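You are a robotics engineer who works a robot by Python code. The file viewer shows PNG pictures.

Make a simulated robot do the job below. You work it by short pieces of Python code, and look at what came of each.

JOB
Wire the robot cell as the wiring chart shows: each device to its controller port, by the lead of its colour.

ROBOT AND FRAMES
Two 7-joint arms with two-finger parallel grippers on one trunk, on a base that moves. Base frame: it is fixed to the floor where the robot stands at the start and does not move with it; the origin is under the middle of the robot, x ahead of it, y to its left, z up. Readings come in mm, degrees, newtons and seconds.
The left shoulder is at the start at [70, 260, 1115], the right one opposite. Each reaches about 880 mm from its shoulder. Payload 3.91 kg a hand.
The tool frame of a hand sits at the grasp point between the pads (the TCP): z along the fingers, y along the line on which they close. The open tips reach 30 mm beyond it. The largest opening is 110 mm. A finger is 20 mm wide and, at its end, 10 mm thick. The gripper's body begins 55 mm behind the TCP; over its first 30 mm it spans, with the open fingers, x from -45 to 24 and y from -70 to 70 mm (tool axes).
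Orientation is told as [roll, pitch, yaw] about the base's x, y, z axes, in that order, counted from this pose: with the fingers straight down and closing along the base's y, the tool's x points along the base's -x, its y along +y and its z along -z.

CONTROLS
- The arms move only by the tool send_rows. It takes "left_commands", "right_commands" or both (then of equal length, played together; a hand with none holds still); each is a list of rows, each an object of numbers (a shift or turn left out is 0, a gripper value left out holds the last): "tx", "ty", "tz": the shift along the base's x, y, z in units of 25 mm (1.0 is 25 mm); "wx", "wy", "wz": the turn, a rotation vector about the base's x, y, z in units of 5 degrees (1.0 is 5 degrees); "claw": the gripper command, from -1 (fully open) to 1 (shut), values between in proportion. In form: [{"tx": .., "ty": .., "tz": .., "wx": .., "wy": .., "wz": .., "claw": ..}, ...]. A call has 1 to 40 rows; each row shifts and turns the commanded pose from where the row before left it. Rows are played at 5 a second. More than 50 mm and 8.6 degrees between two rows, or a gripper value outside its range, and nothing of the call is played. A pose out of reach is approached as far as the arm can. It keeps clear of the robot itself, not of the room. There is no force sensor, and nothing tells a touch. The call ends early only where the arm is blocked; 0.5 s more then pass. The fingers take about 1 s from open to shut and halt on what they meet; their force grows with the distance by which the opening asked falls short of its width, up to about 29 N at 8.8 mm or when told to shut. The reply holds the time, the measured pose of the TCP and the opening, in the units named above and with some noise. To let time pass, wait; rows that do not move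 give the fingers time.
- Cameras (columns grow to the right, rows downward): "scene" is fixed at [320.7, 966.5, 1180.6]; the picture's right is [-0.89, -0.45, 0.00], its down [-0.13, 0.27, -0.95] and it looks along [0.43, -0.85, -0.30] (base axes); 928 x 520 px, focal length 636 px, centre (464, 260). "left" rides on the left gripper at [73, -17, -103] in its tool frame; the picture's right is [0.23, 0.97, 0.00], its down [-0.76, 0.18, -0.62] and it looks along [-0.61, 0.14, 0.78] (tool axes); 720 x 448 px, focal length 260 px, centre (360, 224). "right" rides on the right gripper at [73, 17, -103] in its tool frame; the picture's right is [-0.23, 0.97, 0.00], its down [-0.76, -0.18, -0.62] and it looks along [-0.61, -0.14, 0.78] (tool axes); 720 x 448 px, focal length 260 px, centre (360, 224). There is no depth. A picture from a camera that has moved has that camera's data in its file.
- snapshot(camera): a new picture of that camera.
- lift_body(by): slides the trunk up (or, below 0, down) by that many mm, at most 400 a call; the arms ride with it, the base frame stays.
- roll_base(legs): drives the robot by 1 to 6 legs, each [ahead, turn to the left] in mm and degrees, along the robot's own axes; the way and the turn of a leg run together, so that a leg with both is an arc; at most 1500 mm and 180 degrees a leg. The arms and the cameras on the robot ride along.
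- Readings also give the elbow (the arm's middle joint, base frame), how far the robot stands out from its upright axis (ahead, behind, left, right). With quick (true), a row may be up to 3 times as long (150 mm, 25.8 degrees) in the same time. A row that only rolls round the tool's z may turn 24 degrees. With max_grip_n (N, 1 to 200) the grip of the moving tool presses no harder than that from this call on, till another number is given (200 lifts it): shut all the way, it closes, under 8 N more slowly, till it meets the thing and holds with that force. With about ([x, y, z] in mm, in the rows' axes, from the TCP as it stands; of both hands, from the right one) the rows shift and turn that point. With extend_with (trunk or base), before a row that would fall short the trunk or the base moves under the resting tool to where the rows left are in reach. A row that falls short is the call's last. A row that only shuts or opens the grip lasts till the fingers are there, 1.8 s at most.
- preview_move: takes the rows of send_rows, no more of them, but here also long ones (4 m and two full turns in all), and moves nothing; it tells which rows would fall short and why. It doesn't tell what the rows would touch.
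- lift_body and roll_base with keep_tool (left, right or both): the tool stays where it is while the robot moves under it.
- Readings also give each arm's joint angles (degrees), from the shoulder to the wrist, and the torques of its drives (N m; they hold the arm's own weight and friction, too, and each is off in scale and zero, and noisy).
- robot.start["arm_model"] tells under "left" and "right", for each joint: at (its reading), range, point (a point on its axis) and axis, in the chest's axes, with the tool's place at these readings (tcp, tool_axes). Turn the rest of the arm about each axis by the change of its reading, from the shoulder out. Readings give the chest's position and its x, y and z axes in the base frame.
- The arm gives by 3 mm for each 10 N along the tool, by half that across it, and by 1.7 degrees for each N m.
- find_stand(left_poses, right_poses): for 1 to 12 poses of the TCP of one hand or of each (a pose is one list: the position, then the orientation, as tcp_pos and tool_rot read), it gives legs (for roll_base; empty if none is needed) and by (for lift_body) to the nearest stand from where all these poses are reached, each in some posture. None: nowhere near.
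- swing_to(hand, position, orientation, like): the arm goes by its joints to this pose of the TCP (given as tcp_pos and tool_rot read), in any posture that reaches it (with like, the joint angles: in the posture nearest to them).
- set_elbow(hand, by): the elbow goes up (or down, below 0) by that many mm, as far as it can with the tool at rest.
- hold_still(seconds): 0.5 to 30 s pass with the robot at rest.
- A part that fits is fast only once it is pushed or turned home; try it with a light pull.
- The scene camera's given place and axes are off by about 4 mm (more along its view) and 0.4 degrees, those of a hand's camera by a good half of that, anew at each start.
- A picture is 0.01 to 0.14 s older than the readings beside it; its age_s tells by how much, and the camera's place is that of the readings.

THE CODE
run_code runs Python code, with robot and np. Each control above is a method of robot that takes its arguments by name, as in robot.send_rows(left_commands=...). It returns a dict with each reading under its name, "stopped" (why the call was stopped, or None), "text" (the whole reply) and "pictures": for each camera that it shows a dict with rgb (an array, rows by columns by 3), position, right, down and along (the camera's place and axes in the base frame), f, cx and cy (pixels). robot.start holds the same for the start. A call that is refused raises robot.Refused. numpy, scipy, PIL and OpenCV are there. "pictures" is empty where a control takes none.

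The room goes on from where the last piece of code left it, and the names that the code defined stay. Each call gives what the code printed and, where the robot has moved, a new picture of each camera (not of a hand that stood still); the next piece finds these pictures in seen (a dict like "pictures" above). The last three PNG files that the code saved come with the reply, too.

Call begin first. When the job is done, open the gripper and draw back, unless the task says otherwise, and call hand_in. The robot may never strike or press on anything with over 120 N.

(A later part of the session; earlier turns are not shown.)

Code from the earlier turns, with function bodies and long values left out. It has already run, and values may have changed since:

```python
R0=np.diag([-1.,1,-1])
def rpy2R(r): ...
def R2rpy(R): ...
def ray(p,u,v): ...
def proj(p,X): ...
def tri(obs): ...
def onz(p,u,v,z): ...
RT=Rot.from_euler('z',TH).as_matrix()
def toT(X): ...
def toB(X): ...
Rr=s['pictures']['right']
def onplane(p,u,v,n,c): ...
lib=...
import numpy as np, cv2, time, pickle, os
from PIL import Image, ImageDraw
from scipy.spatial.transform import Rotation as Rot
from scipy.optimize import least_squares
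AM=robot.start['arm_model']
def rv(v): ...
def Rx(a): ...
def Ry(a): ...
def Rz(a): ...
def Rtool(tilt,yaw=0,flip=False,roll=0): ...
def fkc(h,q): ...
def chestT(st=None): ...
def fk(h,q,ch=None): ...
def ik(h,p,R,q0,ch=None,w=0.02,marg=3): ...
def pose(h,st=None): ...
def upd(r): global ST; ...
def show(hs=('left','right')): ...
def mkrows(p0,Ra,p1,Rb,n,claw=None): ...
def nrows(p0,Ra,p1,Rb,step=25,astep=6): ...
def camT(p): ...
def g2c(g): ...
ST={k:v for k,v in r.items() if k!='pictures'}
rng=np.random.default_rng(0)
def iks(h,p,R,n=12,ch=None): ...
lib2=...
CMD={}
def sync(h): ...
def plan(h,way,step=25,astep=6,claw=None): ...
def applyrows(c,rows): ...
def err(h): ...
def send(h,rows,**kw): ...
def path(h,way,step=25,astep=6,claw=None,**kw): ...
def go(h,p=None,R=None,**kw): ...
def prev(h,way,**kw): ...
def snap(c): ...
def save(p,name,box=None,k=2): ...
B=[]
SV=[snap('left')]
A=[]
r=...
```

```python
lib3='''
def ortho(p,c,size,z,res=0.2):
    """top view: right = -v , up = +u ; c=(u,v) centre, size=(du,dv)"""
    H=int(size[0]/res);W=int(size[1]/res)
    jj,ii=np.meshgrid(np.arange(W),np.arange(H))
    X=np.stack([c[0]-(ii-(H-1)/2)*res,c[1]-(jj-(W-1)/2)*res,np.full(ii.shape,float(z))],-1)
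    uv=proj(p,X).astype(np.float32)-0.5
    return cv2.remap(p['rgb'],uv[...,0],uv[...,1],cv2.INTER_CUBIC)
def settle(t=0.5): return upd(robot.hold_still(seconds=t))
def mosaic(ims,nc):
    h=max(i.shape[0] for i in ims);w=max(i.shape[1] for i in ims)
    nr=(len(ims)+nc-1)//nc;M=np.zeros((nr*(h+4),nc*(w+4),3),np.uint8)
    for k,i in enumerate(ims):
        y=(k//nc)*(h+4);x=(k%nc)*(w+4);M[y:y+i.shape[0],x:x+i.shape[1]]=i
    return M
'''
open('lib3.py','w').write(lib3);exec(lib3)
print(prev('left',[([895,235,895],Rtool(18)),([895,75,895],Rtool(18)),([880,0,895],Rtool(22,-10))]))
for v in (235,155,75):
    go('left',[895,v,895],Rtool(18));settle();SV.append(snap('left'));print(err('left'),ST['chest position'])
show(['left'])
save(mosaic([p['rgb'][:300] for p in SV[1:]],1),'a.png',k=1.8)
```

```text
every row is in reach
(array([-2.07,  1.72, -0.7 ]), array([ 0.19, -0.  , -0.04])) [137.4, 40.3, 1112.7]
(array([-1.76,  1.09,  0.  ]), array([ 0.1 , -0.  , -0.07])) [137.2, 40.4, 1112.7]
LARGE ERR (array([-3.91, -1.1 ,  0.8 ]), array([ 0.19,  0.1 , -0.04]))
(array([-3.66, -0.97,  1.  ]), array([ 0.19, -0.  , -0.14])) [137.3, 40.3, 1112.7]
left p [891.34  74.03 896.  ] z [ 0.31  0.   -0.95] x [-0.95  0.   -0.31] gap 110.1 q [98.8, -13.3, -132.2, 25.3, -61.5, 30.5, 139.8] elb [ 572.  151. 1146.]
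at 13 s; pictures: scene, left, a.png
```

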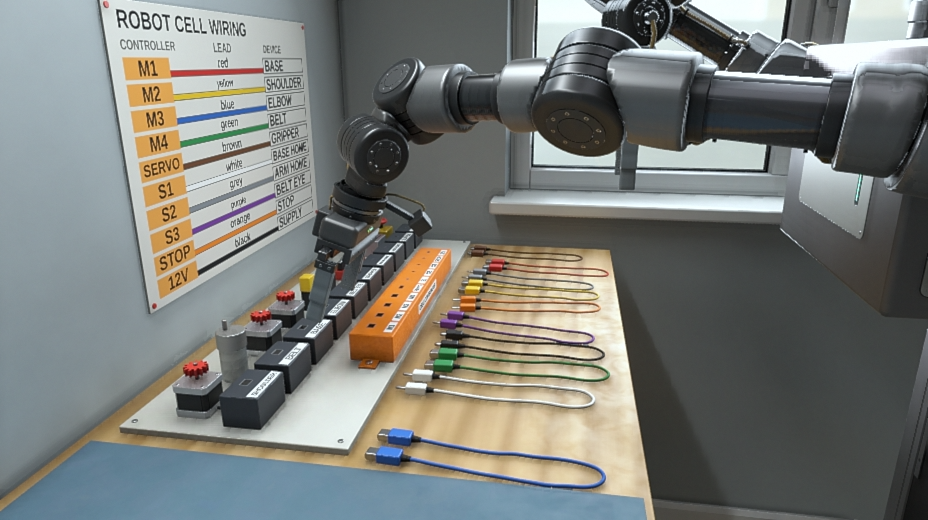

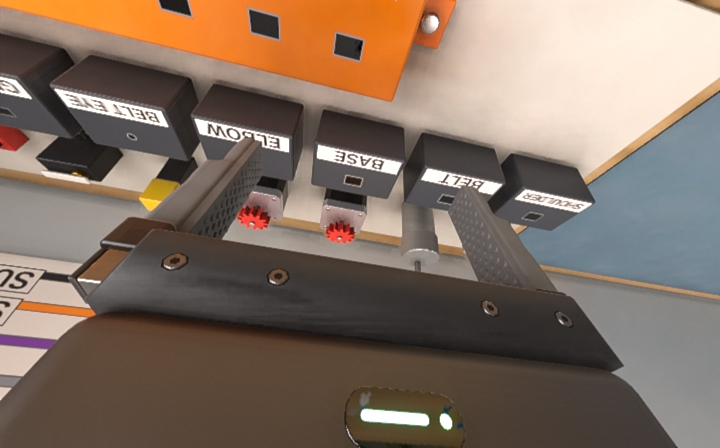

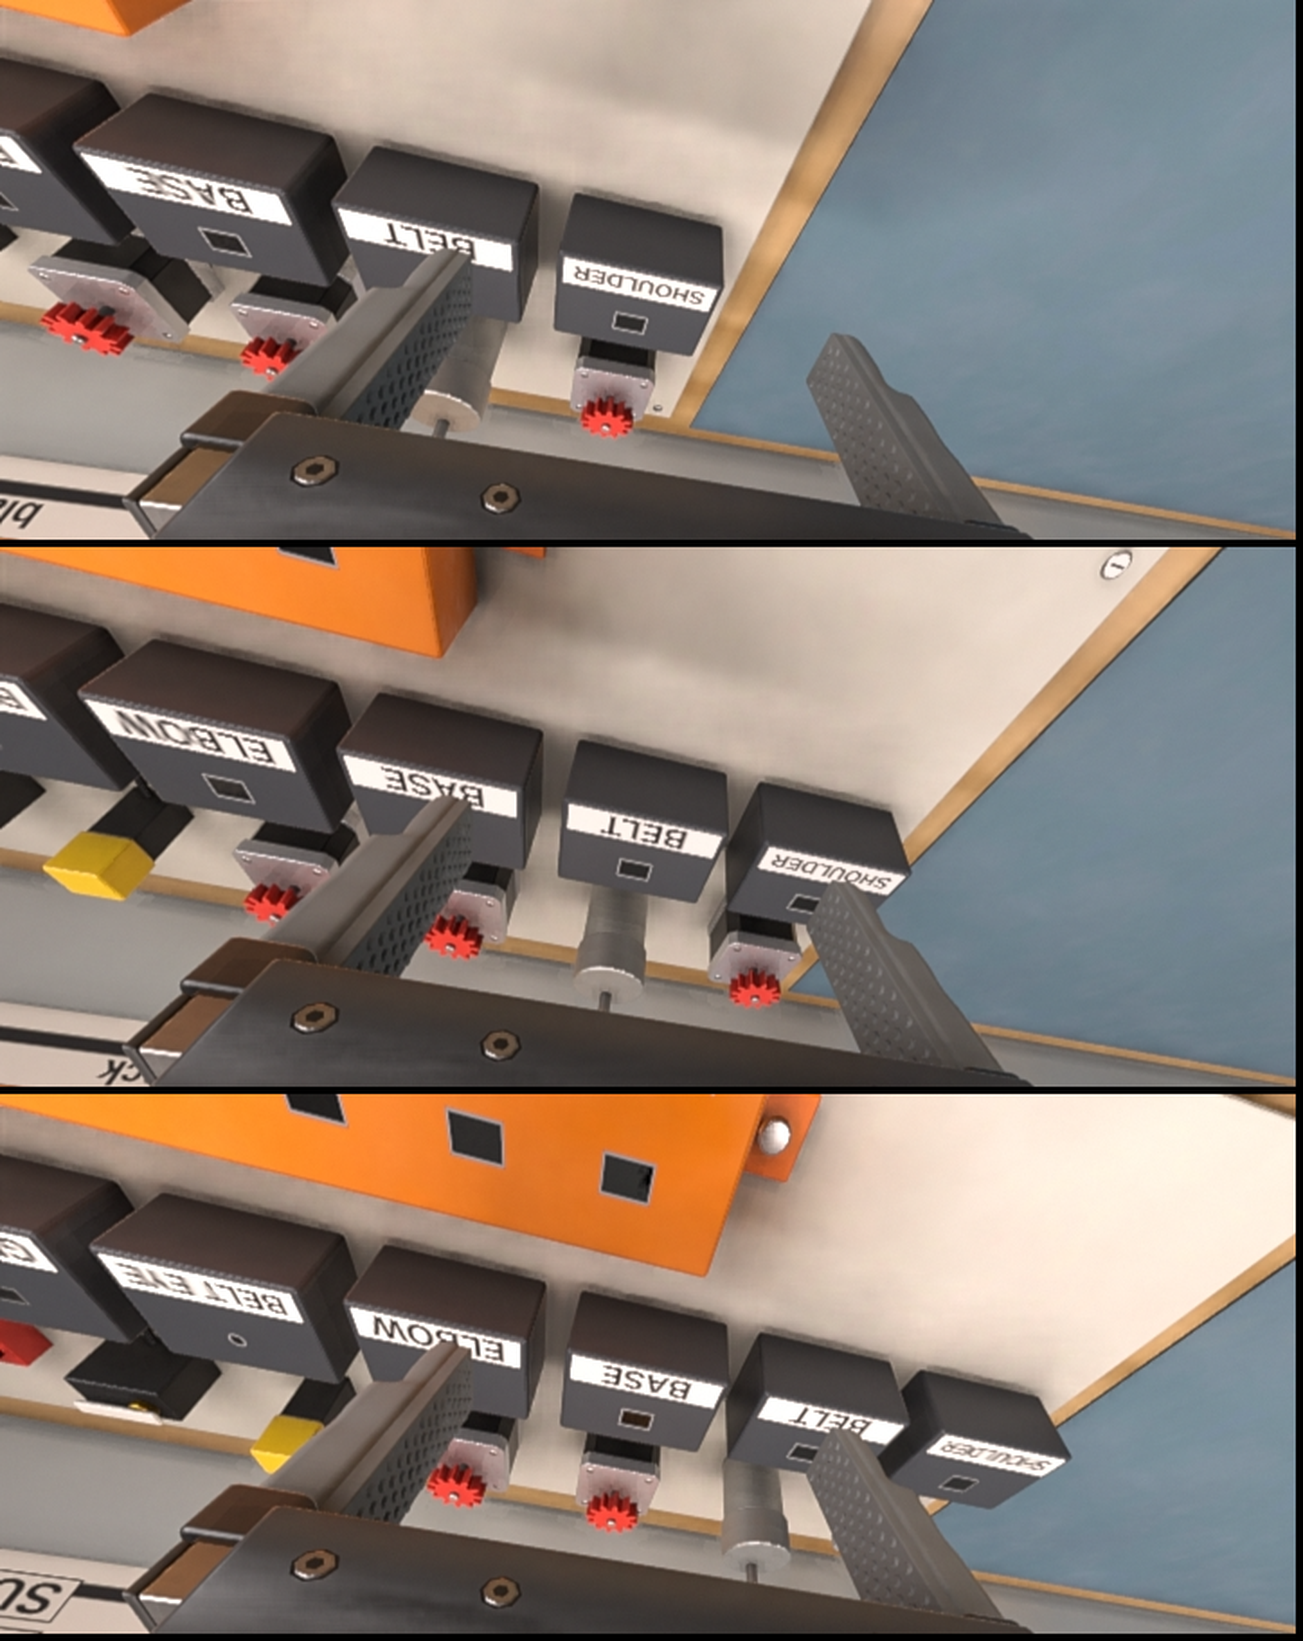

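```python
for z in (0,150,300): print(toT(onz(Rr,368,2,z)))
print('leg foot',toT(onz(Rr,333,146,0)))
sync('left');go('left',[780,160,950],Rtool(15));print(err('left'))
r=upd(robot.roll_base(legs=[[65,0]]));settle();sync('left');sync('right');show();print(chestT(),ST['robot x, y, heading'])
```

```text
[ 240.83 -125.15    0.  ]
[ 243.68 -130.67  150.  ]
[ 246.53 -136.19  300.  ]
leg foot [ 597.28 -502.68    0.  ]
(array([ 1.04,  2.28, -1.  ]), array([-0.39, -0.6 , -0.21]))
left p [846.47 163.1  949.2 ] z [ 0.27 -0.01 -0.96] x [-0.96 -0.   -0.27] gap 110.1 q [110.0, 17.4, -108.9, 82.5, -72.8, 6.7, 155.3] elb [ 626.  347. 1231.]
right p [ 579.28 -101.88 1041.8 ] z [ 0.  0. -1.] x [-1. -0. -0.] gap 110.1 q [120.3, 17.8, -83.8, 127.1, -83.7, 32.1, -157.3] elb [ 592. -346. 1303.]
(array([ 206.65,   -1.28, 1113.8 ]), array([[ 1., -0., -0.],
       [ 0.,  1.,  0.],
       [ 0.,  0.,  1.]])) [198.7, 63.1, 16.8]
at 17 s; pictures: scene, right, left
```

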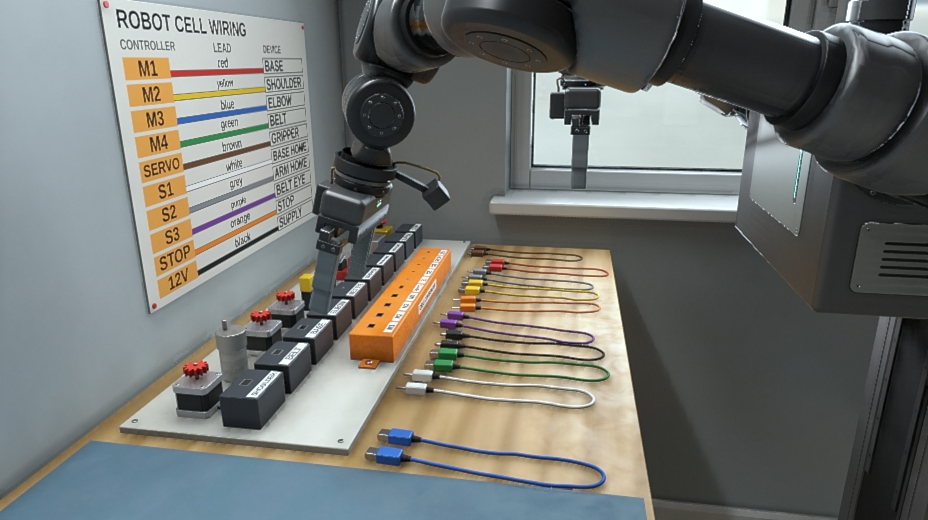

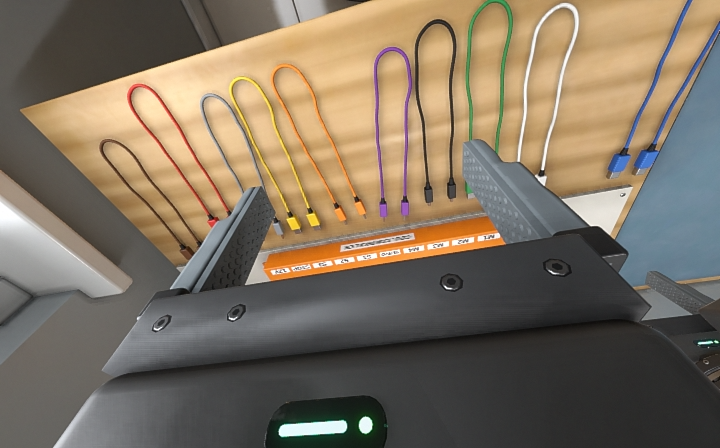

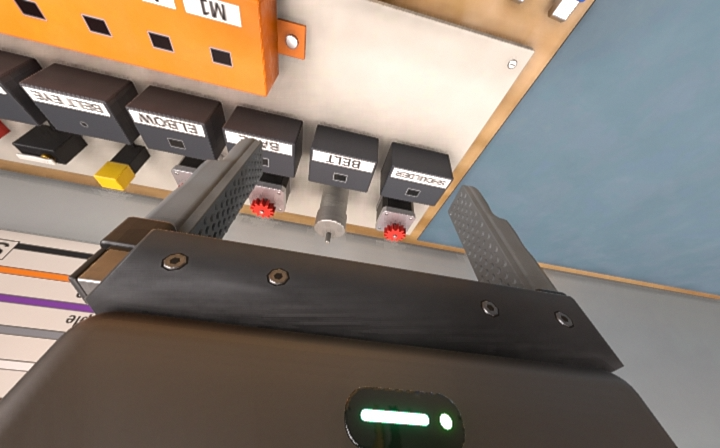

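```python
go('right',[660,-150,1010],Rtool(5));show(['right'])
go('right',[740,-200,980],Rtool(8));show(['right'])
if toT(ST['right_elbow'])[1]>-450:
    go('right',[820,-250,950],Rtool(10));show(['right'])
print(ST['stands out'])
```

```text
right p [ 659.05 -151.45 1012.  ] z [ 0.08 -0.   -1.  ] x [-1.   -0.   -0.08] gap 110.1 q [131.8, 21.2, -114.8, 120.5, -63.9, 24.5, -172.7] elb [ 558. -370. 1344.]
LARGE ERR (array([-52.01,  31.25,  19.7 ]), array([ 0. ,  1.8, -0.2]))
right p [ 687.99 -168.75  999.7 ] z [ 0.11 -0.   -0.99] x [-0.99  0.   -0.11] gap 110.1 q [145.7, 9.4, -146.9, 118.3, -30.8, 25.9, -172.5] elb [ 512. -306. 1410.]
LARGE ERR (array([-130.15,   81.52,   49.2 ]), array([ 0.01,  3.8 , -0.2 ]))
right p [ 689.85 -168.48  999.2 ] z [ 0.11 -0.   -0.99] x [-0.99  0.   -0.11] gap 110.1 q [145.4, 9.5, -146.9, 118.0, -30.9, 25.9, -172.8] elb [ 513. -302. 1406.]
[668.0, 284.0, 423.0, 377.0]
at 20 s; pictures: scene, right
```

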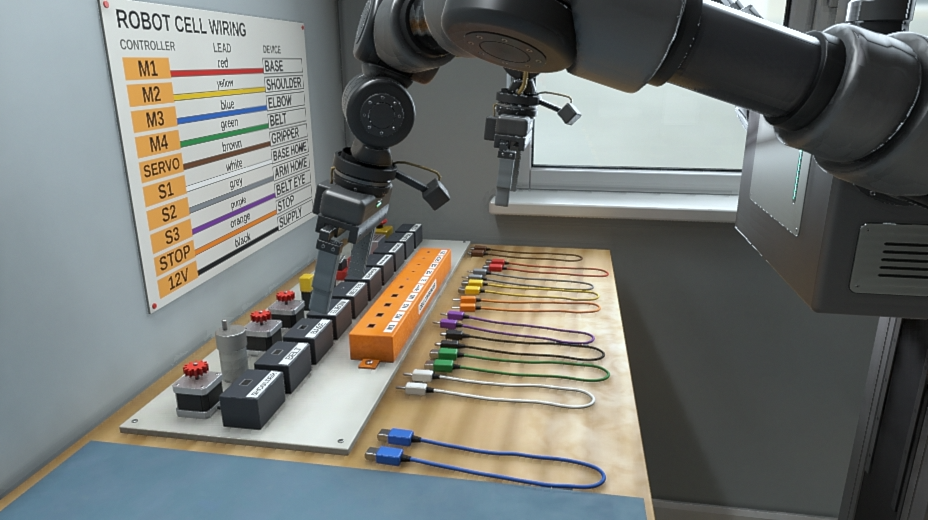

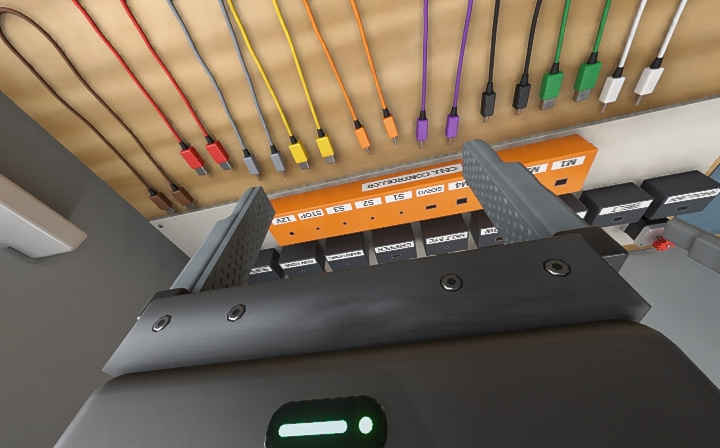

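```python
print(ST['text'])
sync('right')
for q0 in ([100,20,-100,80,-60,0,130],[110,15,-125,70,-50,20,140]):
    q,e=ik('right',np.array([760,-220,1000.]),Rtool(25),np.array(q0,float));print(q,e,fk('right',q)[2][3])
```

```text
time: 19.6
left_tcp_pos: [764.2, 401.4, 947.5]
left_tool_rot: [-0.4, -15.5, 16.9]
left_finger_gap: 110.1
left_joint angles: [110.0, 17.4, -108.9, 82.5, -72.8, 6.7, 155.3]
left_joint torques: [23.64, 0.41, 7.55, -2.13, 0.18, -0.34, 0.01]
left_elbow: [498.7, 512.7, 1230.8]
right_tcp_pos: [709.1, 38.1, 999.2]
right_tool_rot: [0.0, -6.2, 16.6]
right_finger_gap: 110.1
right_joint angles: [145.4, 9.5, -146.9, 118.0, -30.9, 25.9, -172.8]
right_joint torques: [14.08, 1.85, 1.34, -2.22, -0.53, -0.44, -0.53]
right_elbow: [578.5, -140.9, 1405.7]
right hand out of reach, approached as far as the arm can: row 1 (row 1: joint 3, 7 at its end (1 is at the shoulder); short by 23.0 mm and 0.0 degrees)
right joints allow a turn about the tool's z of: [350.0, 0.0]
trunk travel left (down, up): [-624.0, 316.0]
robot x, y, heading: [198.7, 63.1, 16.8]
stands out: [668.0, 284.0, 423.0, 377.0]
chest position: [198.2, 58.9, 1113.5]
chest axes: [[0.9568, 0.2909, -0.0005], [-0.2909, 0.9568, 0.0003], [0.0005, -0.0001, 1.0]]
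[115.12  34.01 -99.28 114.24 -81.    -2.97 169.  ] 5.742261547254365 [ 579.07 -446.75 1249.21]
[115.12  34.01 -99.28 114.24 -81.    -2.97 169.  ] 5.742269765390903 [ 579.07 -446.74 1249.22]
at 20 s; pictures: none, as the robot has not moved
```

```python
def fam(h,p,R,n=25):
    o=iks(h,p,R,n);o.sort(key=lambda q:fk(h,q)[2][3][2]);last=None
    for q in o:
        if last is not None and np.abs(q-last).max()<12: continue
        last=q;print('   ',q.round(),'elb',fk(h,q)[2][3].round())
for nm,p,R in(('surv',[830,-230,1000],Rtool(30)),('surv2',[900,-250,895],Rtool(10)),('insC',[840,-250,870],Rtool(30)),('insD',[930,-250,870],Rtool(30)),('insD',[930,-487,870],Rtool(30,-20)),('pick',[750,-250,810],Rtool(60,0,True)),('pick',[760,-460,810],Rtool(60,0,True))):
    print(nm,p);fam('right',p,R)
```

```text
surv [830, -230, 1000]
    [109.  33. -95. 101. -81. -11. 158.] elb [ 595. -439. 1220.]
    [ 117.   31. -109.  103.  -70.   -7.  161.] elb [ 583. -432. 1260.]
surv2 [900, -250, 895]
    [ 97.  19. -98.  54. -81.   3. 126.] elb [ 643. -353. 1156.]
    [ 103.   18. -113.   59.  -72.   13.  132.] elb [ 640. -351. 1182.]
    [ 103.  -20.  114.   59.   71.   14. -131.] elb [ 636. -157. 1184.]
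    [ 111.  -17.  136.   66.   53.   26. -144.] elb [ 630. -173. 1224.]
insC [840, -250, 870]
    [  35.    2.   -6.  104.    9. -109.   -2.] elb [ 520. -273.  822.]
    [  36.   -6.   10.  104.  -22. -110.   12.] elb [ 522. -224.  826.]
    [  37.  -10.   17.  103.  -36. -111.   18.] elb [ 527. -202.  834.]
    [  38.   10.  -20.  103.   35. -111.  -14.] elb [ 529. -313.  835.]
    [  39.  -13.   22.  102.  -45. -112.   23.] elb [ 532. -187.  842.]
    [  40.   13.  -27.  102.   47. -112.  -20.] elb [ 538. -332.  847.]
    [ 84.  36. -80.  97. -81. -30. 146.] elb [ 600. -458. 1083.]
insD [930, -250, 870]
    [ 46.   0.  -4.  81.   8. -97.  -5.] elb [ 570. -259.  872.]
    [ 46.  -1.   2.  81. -13. -97.  11.] elb [ 571. -256.  873.]
    [ 48.  -2.   9.  79. -38. -98.  29.] elb [ 578. -254.  882.]
    [ 52.  -1.  16.  72. -68. -98.  54.] elb [ 595. -259.  906.]
    [ 55.  -1. -18.  67.  81. -97. -64.] elb [ 604. -246.  921.]
    [ 74.  25. -56.  67. -81. -41. 116.] elb [ 623. -397. 1035.]
    [ 84.  28. -78.  70. -72. -27. 125.] elb [ 625. -410. 1082.]
    [ 102.   25. -118.   76.  -52.   -8.  143.] elb [ 627. -395. 1172.]
insD [930, -487, 870]
    [ 52.  13.   6.  67.  34. -90. -28.] elb [ 586. -351.  912.]
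    [ 54.  12.   6.  63.  48. -88. -41.] elb [ 595. -343.  923.]
    [ 54.  21.  14.  61. -55. -87.  51.] elb [ 579. -403.  932.]
    [ 57.  11.   7.  60.  59. -85. -52.] elb [ 605. -333.  937.]
    [ 84.  43. -78.  56. -67. -23. 116.] elb [ 576. -494. 1091.]
    [  97.   -3.  111.   62.   52.   -4. -132.] elb [ 655. -269. 1152.]
    [ 103.   39. -125.   63.  -49.   -1.  138.] elb [ 582. -481. 1164.]
    [ 106.    1.  132.   66.   37.    6. -147.] elb [ 647. -293. 1194.]
pick [750, -250, 810]
    [  3.  -4.  -2. 126.  10. -68. 169.] elb [ 325. -236.  738.]
    [  4. -18.  11. 126.   1. -68. 158.] elb [ 332. -152.  754.]
    [   9.   24.  -29.  126.   27.  -69. -169.] elb [ 357. -401.  770.]
    [  19.   37.  -48.  126.   35.  -70. -156.] elb [ 398. -469.  820.]
    [  36.   46.  -74.  126.   43.  -72. -142.] elb [ 451. -513.  889.]
    [  47.   48.  -89.  126.   46.  -72. -135.] elb [ 479. -522.  926.]
    [  72.   46. -123.  126.   49.  -74. -116.] elb [ 538. -517. 1009.]
    [  82.   42. -137.  126.   49.  -75. -104.] elb [ 565. -500. 1051.]
pick [760, -460, 810]
    [ 43. -11.  56. 110.  81. -98.  43.] elb [ 547. -213.  850.]
    [ 49. -17.  69. 112.  55. -95.  55.] elb [ 566. -177.  881.]
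    [   0.   52.   -1.  114.  -30.  -39. -112.] elb [ 310. -560.  882.]
    [ 54. -20.  79. 114.  34. -93.  66.] elb [ 578. -160.  905.]
    [   6.   65.  -21.  114.  -15.  -38. -104.] elb [ 324. -600.  950.]
    [ 70. -18. 115. 113. -37. -93. 103.] elb [ 620. -170.  978.]
    [ 37.  76. -67. 114.   1. -37. -96.] elb [ 359. -621. 1026.]
    [  74.   76. -113.  114.   10.  -37.  -91.] elb [ 388. -621. 1070.]
    [  95.   72. -141.  114.   18.  -38.  -87.] elb [ 415. -614. 1102.]
at 20 s; pictures: none, as the robot has not moved
```

```python
lib4='''
def send(h,rows,**kw):
    for i in range(0,len(rows),40):
        r=upd(robot.send_rows(**{h+'_commands':rows[i:i+40]},**kw))
        CMD[h]=applyrows(CMD[h],rows[i:i+40])
        if r.get('stopped') or 'out of reach' in r['text']:
            print([l for l in r['text'].split('\\n') if 'reach' in l or 'block' in l or 'allow' in l]);sync(h);show([h]);raise RuntimeError('stopped')
    return r
def path(h,way,step=25,astep=6,claw=None,check=True,**kw):
    sync(h)
    rows,c=plan(h,way,step,astep,claw)
    if check and len(rows)>1 and len(rows)<=40:
        t=robot.preview_move(**{h+'_commands':rows})['text']
        if 'every row is in reach' not in t: print(t);raise RuntimeError('preview')
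    r=send(h,rows,**kw)
    e=err(h)
    if np.linalg.norm(e[0])>6 or np.linalg.norm(e[1])>2.5: print('LARGE ERR',e);raise RuntimeError('err')
    return r
def swing(h,p,R,like=None):
    kw=dict(hand=h,position=[float(x) for x in toB(p)],orientation=[float(x) for x in R2rpy(RT@R)])
    if like is not None: kw['like']=[float(x) for x in like]
    r=upd(robot.swing_to(**kw));sync(h);return r
'''
open('lib4.py','w').write(lib4);exec(lib4)
r=swing('right',[830,-230,1020],Rtool(25),[115,28,-110,95,-72,0,155]);show(['right']);print(ST['stands out'])
```

```text
right p [ 829.77 -230.57 1020.  ] z [ 0.42 -0.   -0.91] x [-0.91  0.   -0.42] gap 110.1 q [121.4, 29.0, -112.4, 97.6, -70.4, 3.0, 158.2] elb [ 580. -421. 1282.]
[668.0, 284.0, 423.0, 495.0]
at 26 s; pictures: scene, right
```

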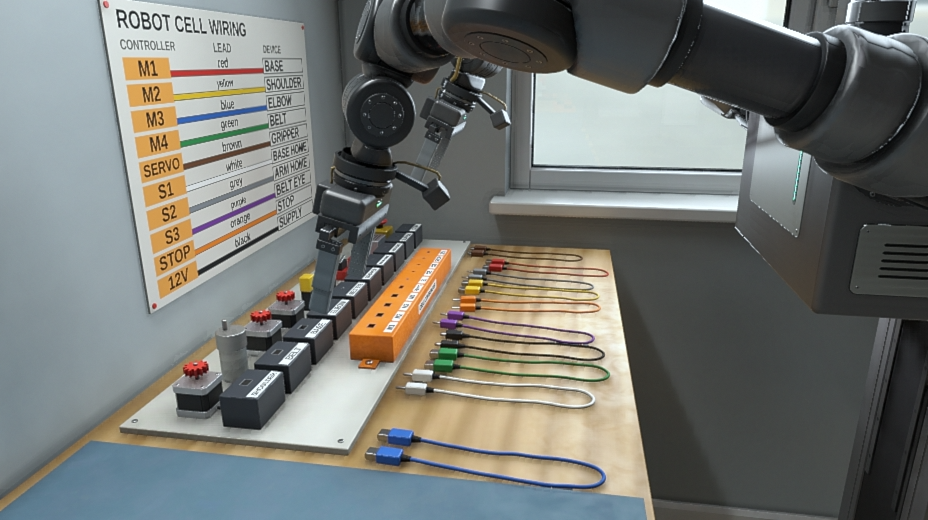

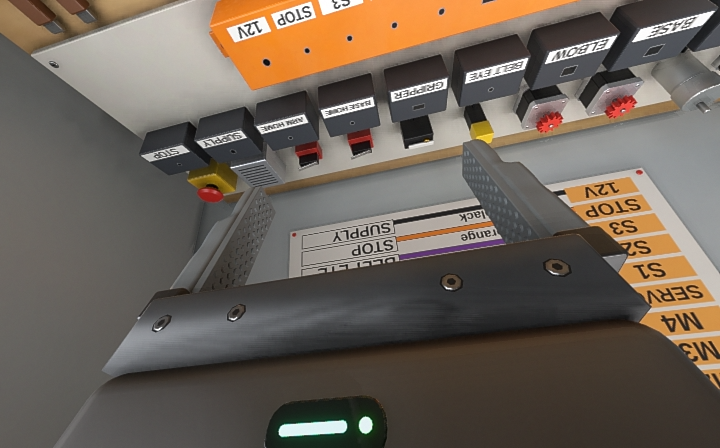

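```python
go('left',[800,260,980],Rtool(10))
SR=[snap('right')]
for p,R in (([900,-230,910],Rtool(10)),([900,-310,905],Rtool(8,-5)),([900,-385,905],Rtool(10,-15)),([870,-270,890],Rtool(2,0)),([900,-150,900],Rtool(5,15)),([880,-70,895],Rtool(8,25))):
    go('right',p,R);settle();SR.append(snap('right'));show(['right'])
    if ST['stands out'][3]>520: print('elbow out');break
save(mosaic([p['rgb'][:280] for p in SR[1:]],2),'a.png',k=1.3)
```

```text
right p [ 899.71 -229.02  909.3 ] z [ 0.18  0.   -0.98] x [-0.98 -0.   -0.18] gap 110.1 q [106.4, 15.4, -120.0, 61.2, -67.4, 18.8, 138.0] elb [ 639. -333. 1204.]
right p [ 900.4  -309.76  906.9 ] z [ 0.13 -0.01 -0.99] x [-0.99  0.09 -0.13] gap 110.1 q [105.7, 20.5, -122.2, 55.4, -69.7, 22.1, 131.9] elb [ 632. -369. 1200.]
right p [ 900.09 -384.46  903.5 ] z [ 0.17 -0.05 -0.98] x [-0.95  0.25 -0.18] gap 110.1 q [106.5, 26.4, -124.7, 54.9, -68.4, 20.2, 135.6] elb [ 618. -405. 1192.]
right p [ 870.1  -270.33  889.7 ] z [ 0.04 -0.   -1.  ] x [-1.   -0.   -0.04] gap 110.1 q [105.2, 18.8, -121.2, 61.3, -71.7, 23.5, 133.1] elb [ 634. -358. 1200.]
right p [ 899.33 -148.26  900.7 ] z [ 0.08  0.03 -1.  ] x [-0.96 -0.26 -0.09] gap 110.1 q [104.2, 1.8, -124.9, 47.0, -68.7, 31.2, 123.5] elb [ 649. -244. 1188.]
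right p [881.44 -72.25 893.9 ] z [ 0.12  0.06 -0.99] x [-0.9  -0.42 -0.14] gap 110.1 q [104.8, -1.9, -121.5, 54.2, -64.6, 26.1, 125.7] elb [ 646. -219. 1197.]
at 39 s; pictures: scene, right, left, a.png
```

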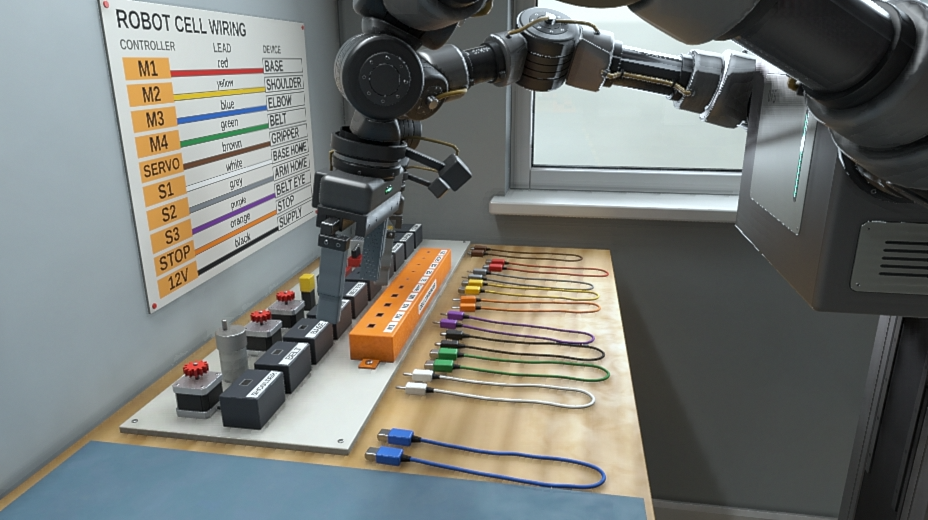

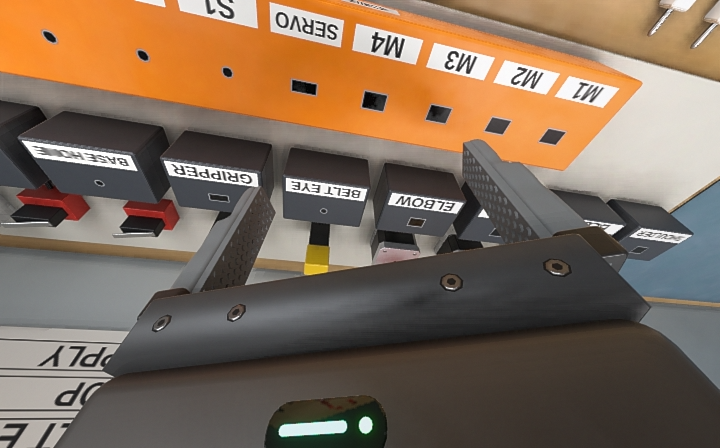

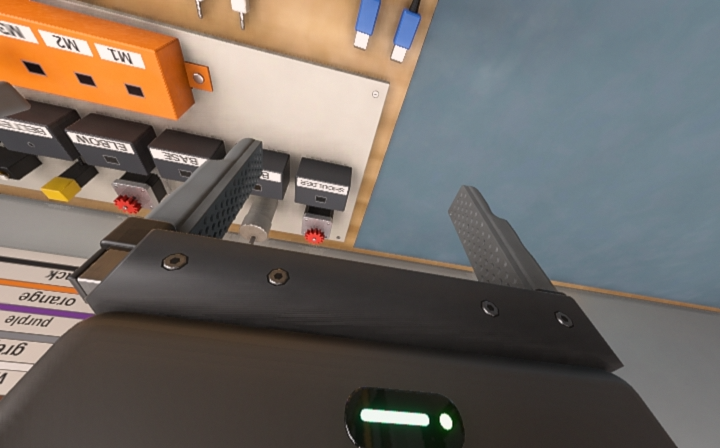

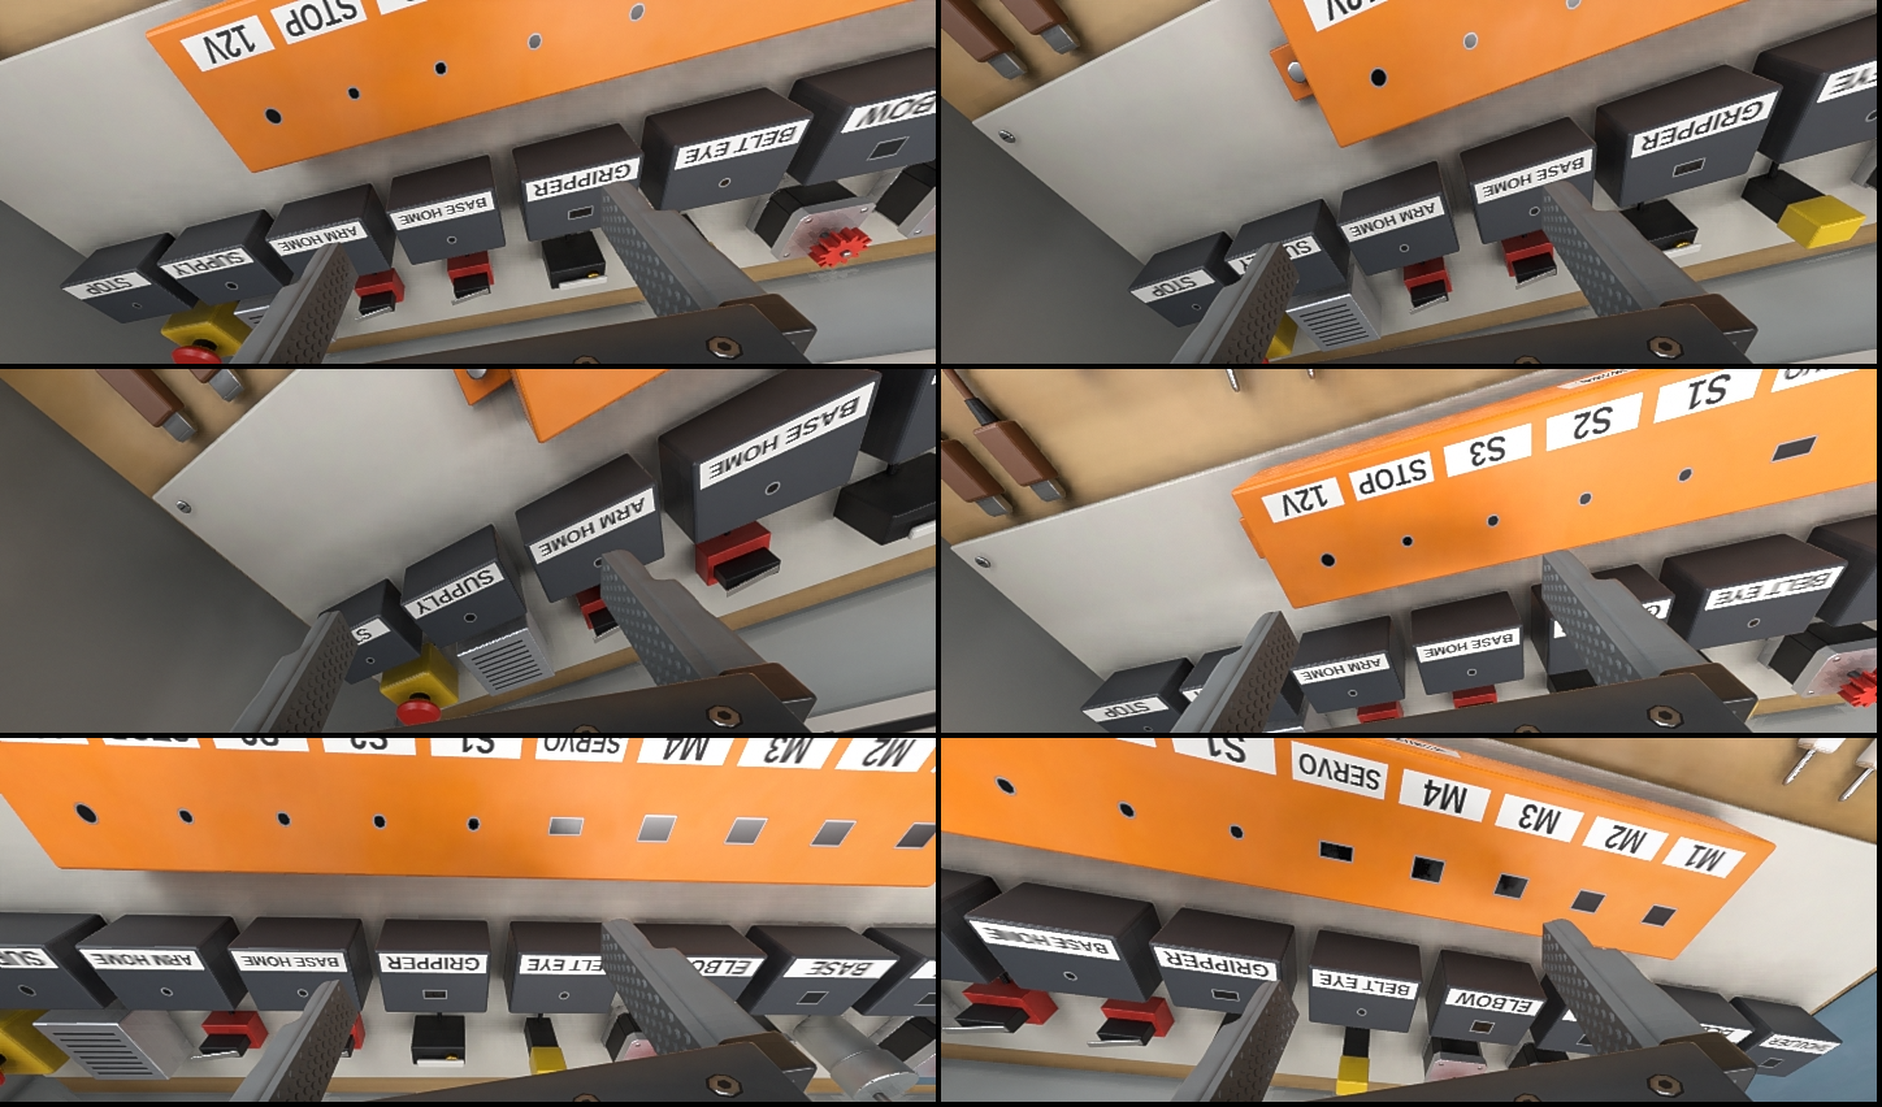

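```python
for p,R in (([800,-40,895],Rtool(0,15)),([800,-200,890],Rtool(0,12)),([800,-330,890],Rtool(0,10))):
    go('right',p,R);settle();SR.append(snap('right'));show(['right'])
    if ST['stands out'][3]>520: print('elbow out');break
go('right',[830,-290,1030],Rtool(15,5));show(['right'])
SL=[]
for p,R in (([820,250,880],Rtool(0,-10)),([910,235,905],Rtool(5,-10)),([910,150,900],Rtool(8,5)),([900,60,900],Rtool(5,-13)),([880,20,895],Rtool(15,-35)),([880,-40,900],Rtool(10,-15)),([810,60,890],Rtool(0,-13))):
    go('left',p,R);settle();SL.append(snap('left'))
show(['left'])
save(mosaic([p['rgb'][:240] for p in SR[-3:]+[SL[0],SL[-1]]],2),'a.png',k=1.35)
pickle.dump((SV,SR,SL),open('survey.pkl','wb'))
```

```text
right p [798.85 -40.63 896.2 ] z [-0.  0. -1.] x [-0.97 -0.26  0.  ] gap 110.1 q [106.3, -1.5, -113.9, 68.9, -73.0, 23.8, 145.6] elb [ 645. -221. 1207.]
right p [ 800.39 -198.51  890.4 ] z [ 0.01 -0.01 -1.  ] x [-0.98 -0.21 -0.  ] gap 110.1 q [107.1, 19.6, -115.3, 83.0, -72.9, 17.9, 140.9] elb [ 632. -362. 1209.]
right p [ 799.86 -330.7   889.6 ] z [-0.    0.01 -1.  ] x [-0.99 -0.17  0.  ] gap 110.1 q [109.5, 33.3, -120.4, 82.5, -72.6, 18.7, 128.1] elb [ 595. -446. 1208.]
elbow out
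right p [ 828.82 -291.5  1029.4 ] z [ 0.26  0.02 -0.97] x [-0.96 -0.08 -0.26] gap 110.1 q [124.1, 31.5, -118.3, 87.2, -71.9, 17.8, 140.0] elb [ 564. -432. 1292.]
left p [809.52  60.09 889.7 ] z [-0. -0. -1.] x [-0.97  0.22  0.  ] gap 110.1 q [105.4, 0.1, -114.7, 67.5, -72.7, 23.7, 144.7] elb [ 645.  231. 1200.]
at 60 s; pictures: scene, right, left, a.png
```

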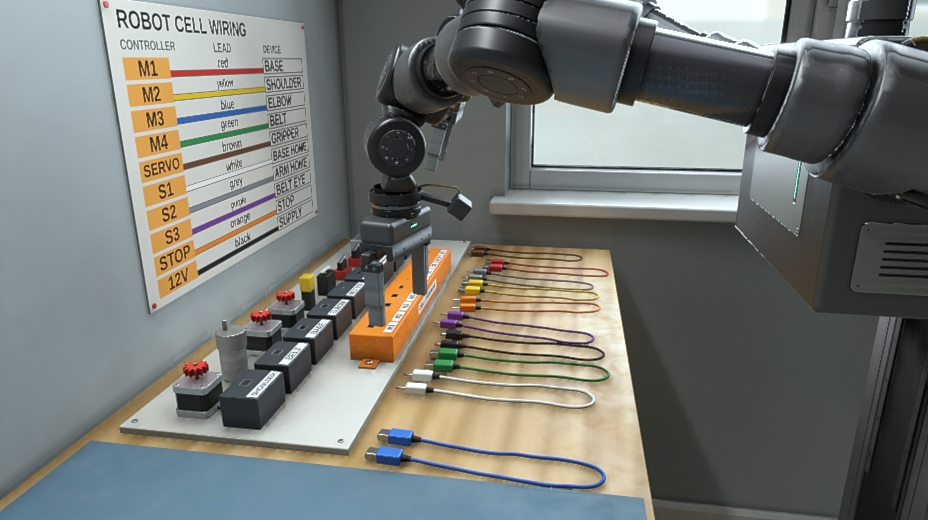

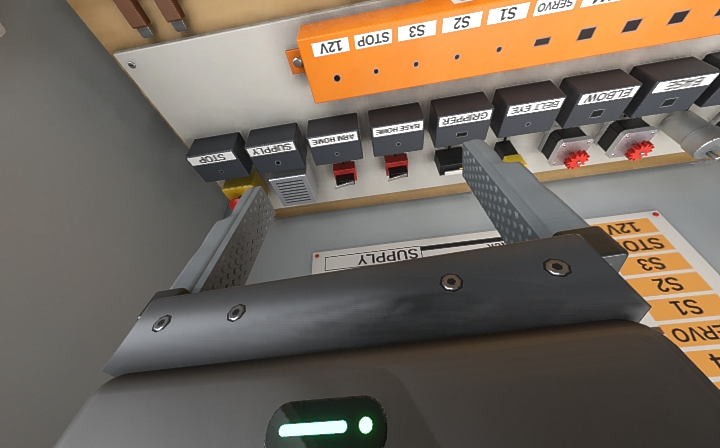

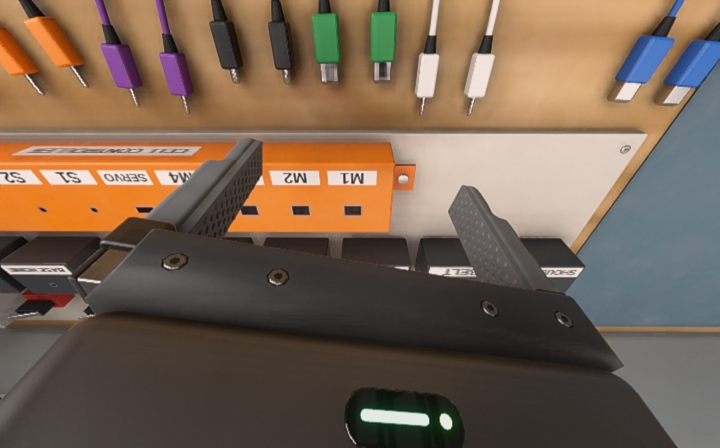

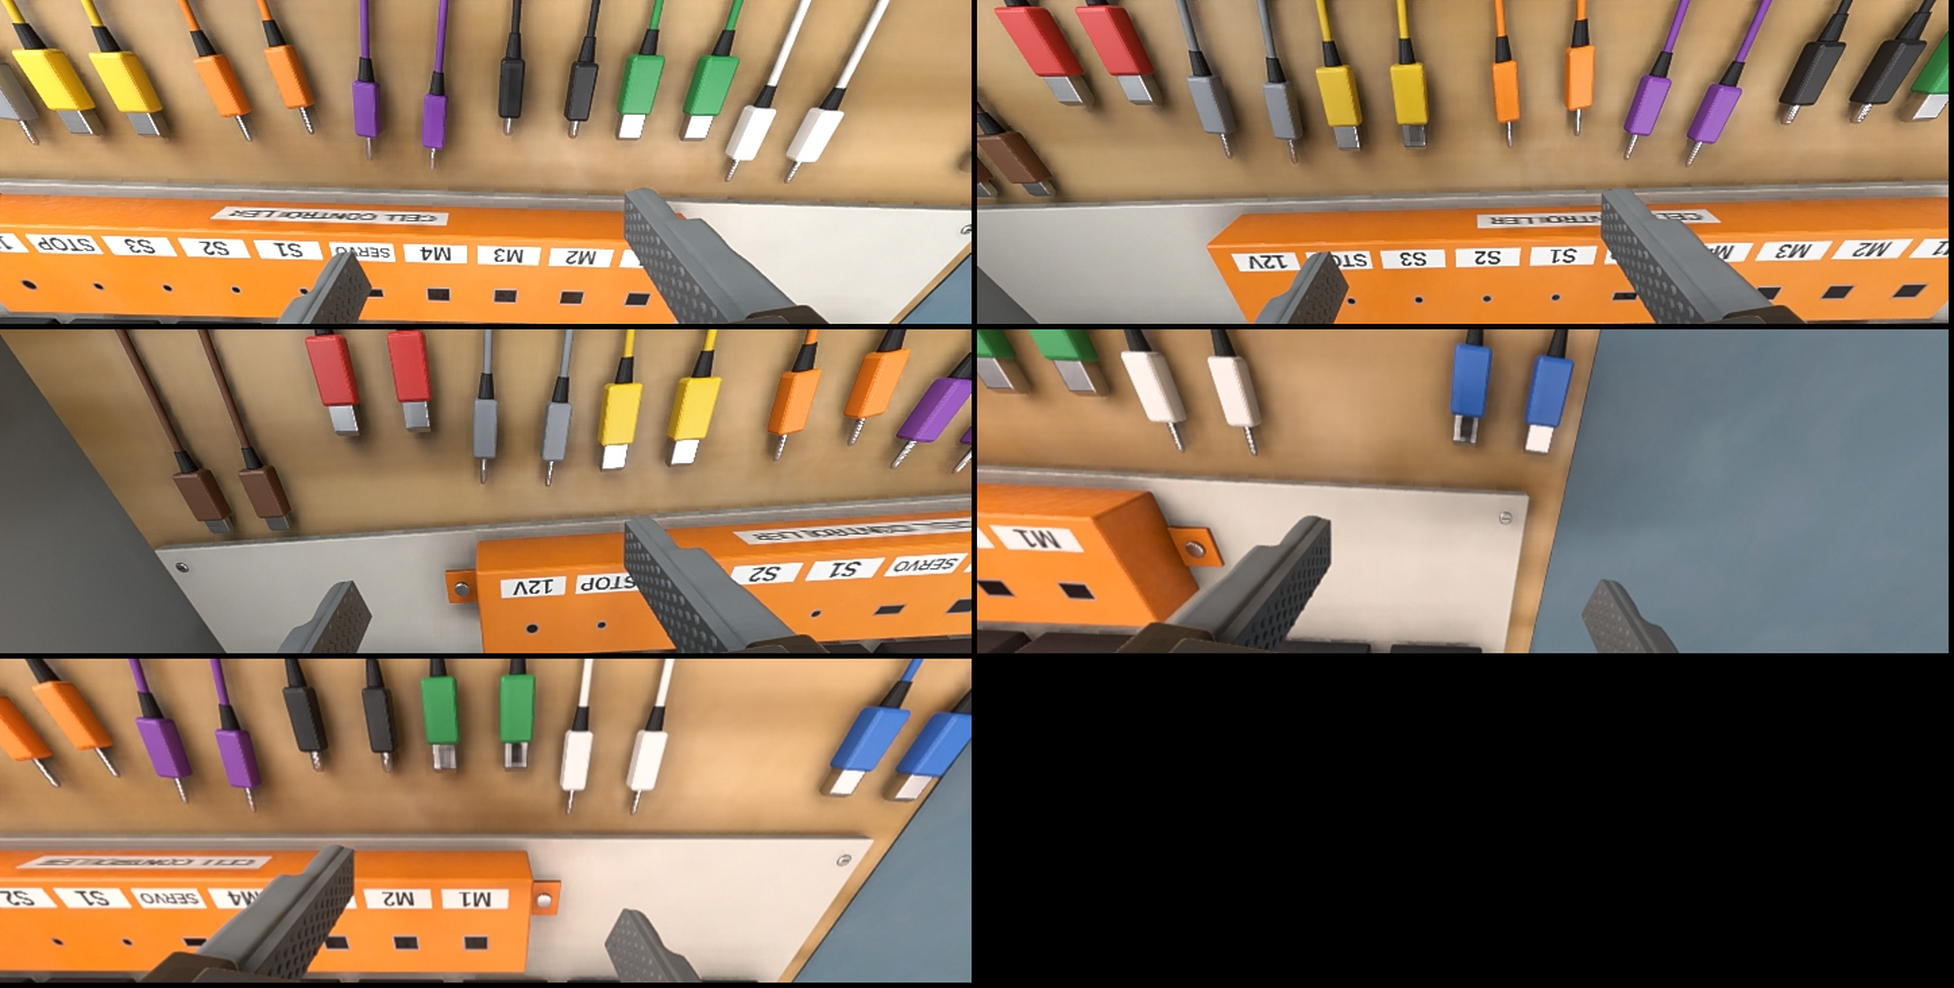

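```python
PN=['M1','M2','M3','M4','SERVO','S1','S2','S3','STOP','12V']
DN=['SHOULDER','BELT','BASE','ELBOW','BELTEYE','GRIPPER','BASEHOME','ARMHOME','SUPPLY','DSTOP']
print(tri([(SL[6],353,210),(SR[6],552,137),(SV[3],348,47)]))
print(tri([(SR[0],265,68),(SR[1],210,89),(SR[2],337,60),(SR[4],298,147)]))
print(tri([(SV[1],349,178),(SV[3],532,216),(SV[0],337,214)]))
print(tri([(SR[1],105,235),(SR[2],196,236),(SR[3],285,224)]))
ims=[ortho(p,(900,-130),(160,820),829,0.5) for p in (SR[5],SR[6],SL[3],SL[5])]
save(mosaic(ims,1),'a.png',k=1)
```

```text
(array([850.22,  55.39, 829.43]), [[-0.2, -0.4], [1.0, -2.0], [-0.3, 3.8]])
(array([ 851.31, -304.07,  835.4 ]), [[1.6, -2.5], [-1.5, 2.1], [-0.8, -1.5], [-0.7, 2.3]])
(array([940.05, 235.4 , 828.37]), [[2.3, 0.5], [-0.2, 0.4], [-1.6, -0.7]])
(array([ 945.2, -484.1,  830.9]), [[0.7, 0.7], [-0.6, 0.0], [-0.1, -0.8]])
at 60 s; pictures: a.png
```

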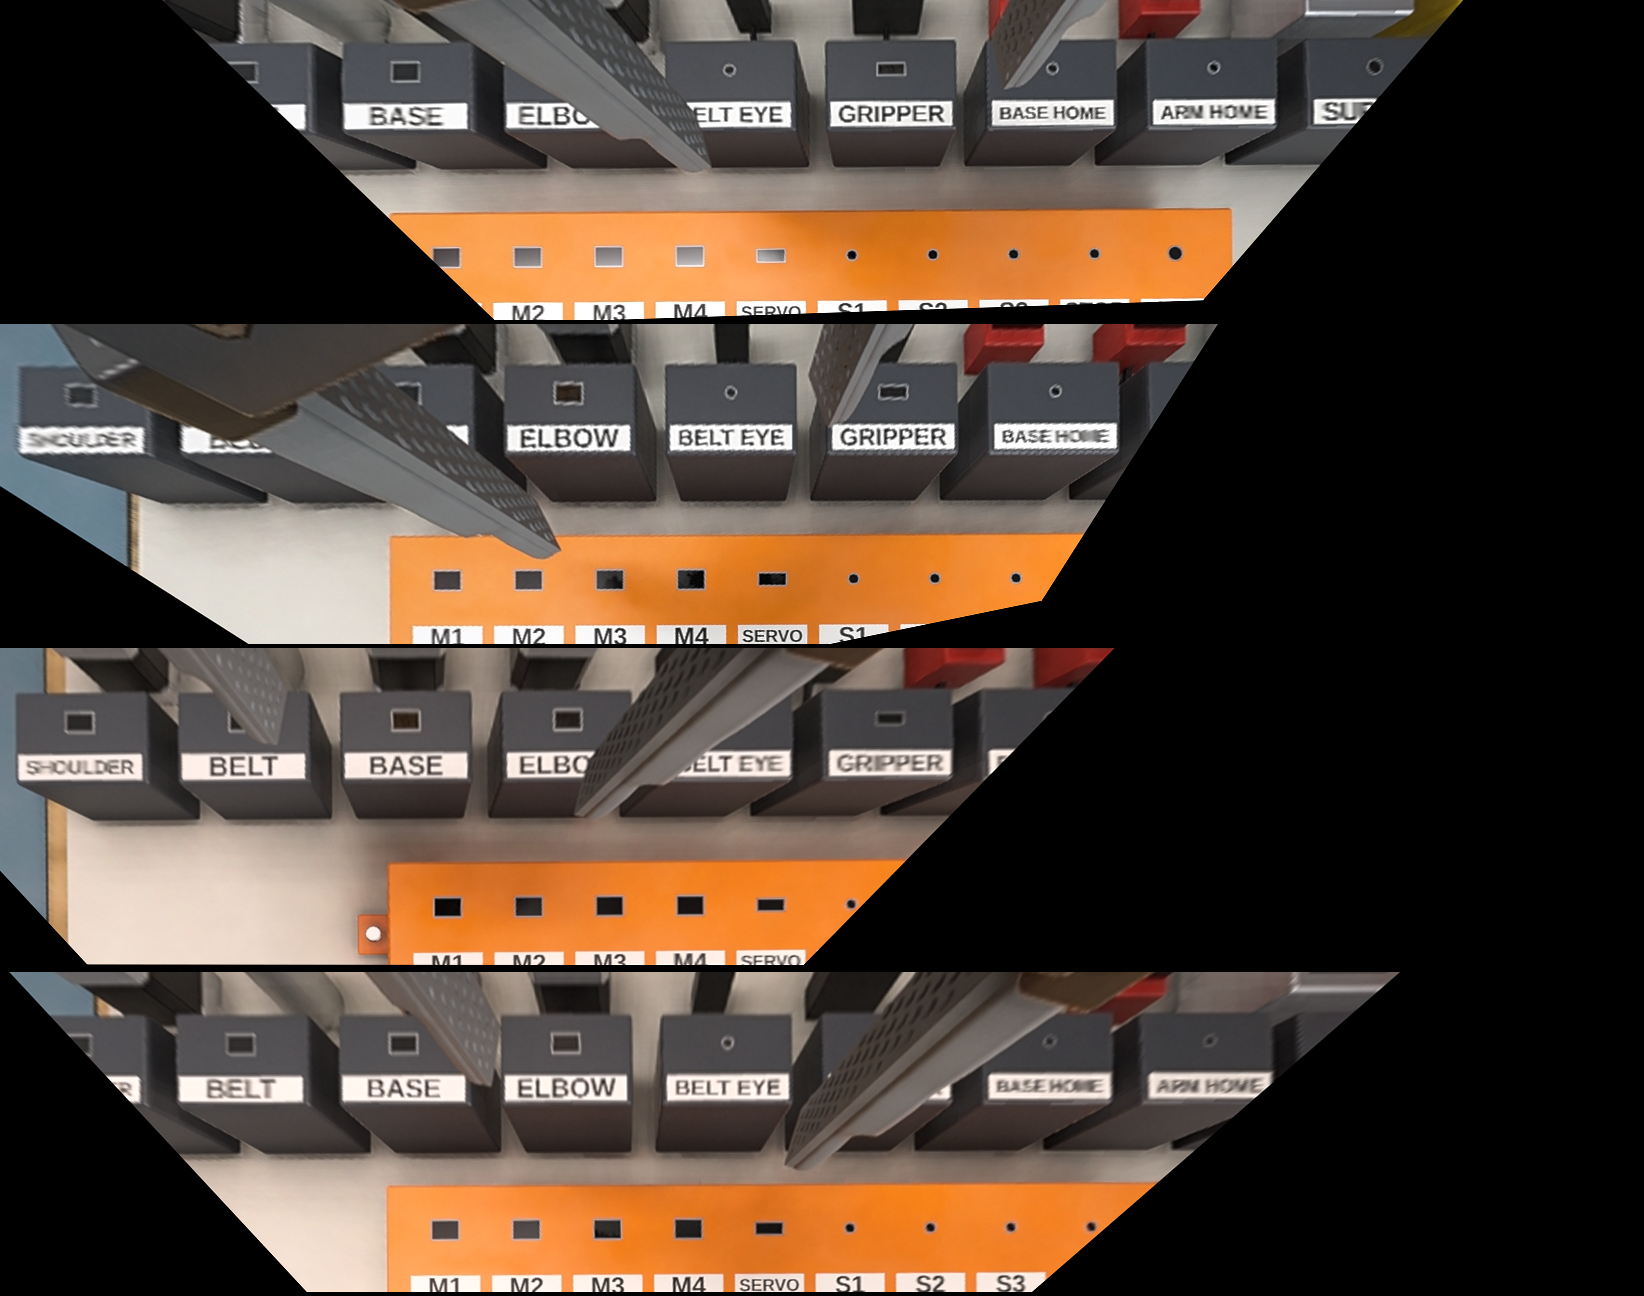

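```python
SK={n:np.array([851.5+0.006*i*40,56-40*i,831.]) for i,n in enumerate(PN)}
SK.update({n:np.array([943+0.006*i*80,236-80*i,831.]) for i,n in enumerate(DN)})
ims=[]
for n,p in (('M1',SL[3]),('M4',SR[5]),('SERVO',SR[5]),('S1',SR[5]),('12V',SR[2]),('BASE',SL[3]),('ELBOW',SR[6]),('GRIPPER',SR[5]),('BASEHOME',SR[3]),('SUPPLY',SR[3])):
    ims.append(ortho(p,SK[n][:2],(24,24),831,0.08))
save(mosaic(ims,5),'a.png',k=1)
```

```text
at 60 s; pictures: a.png
```

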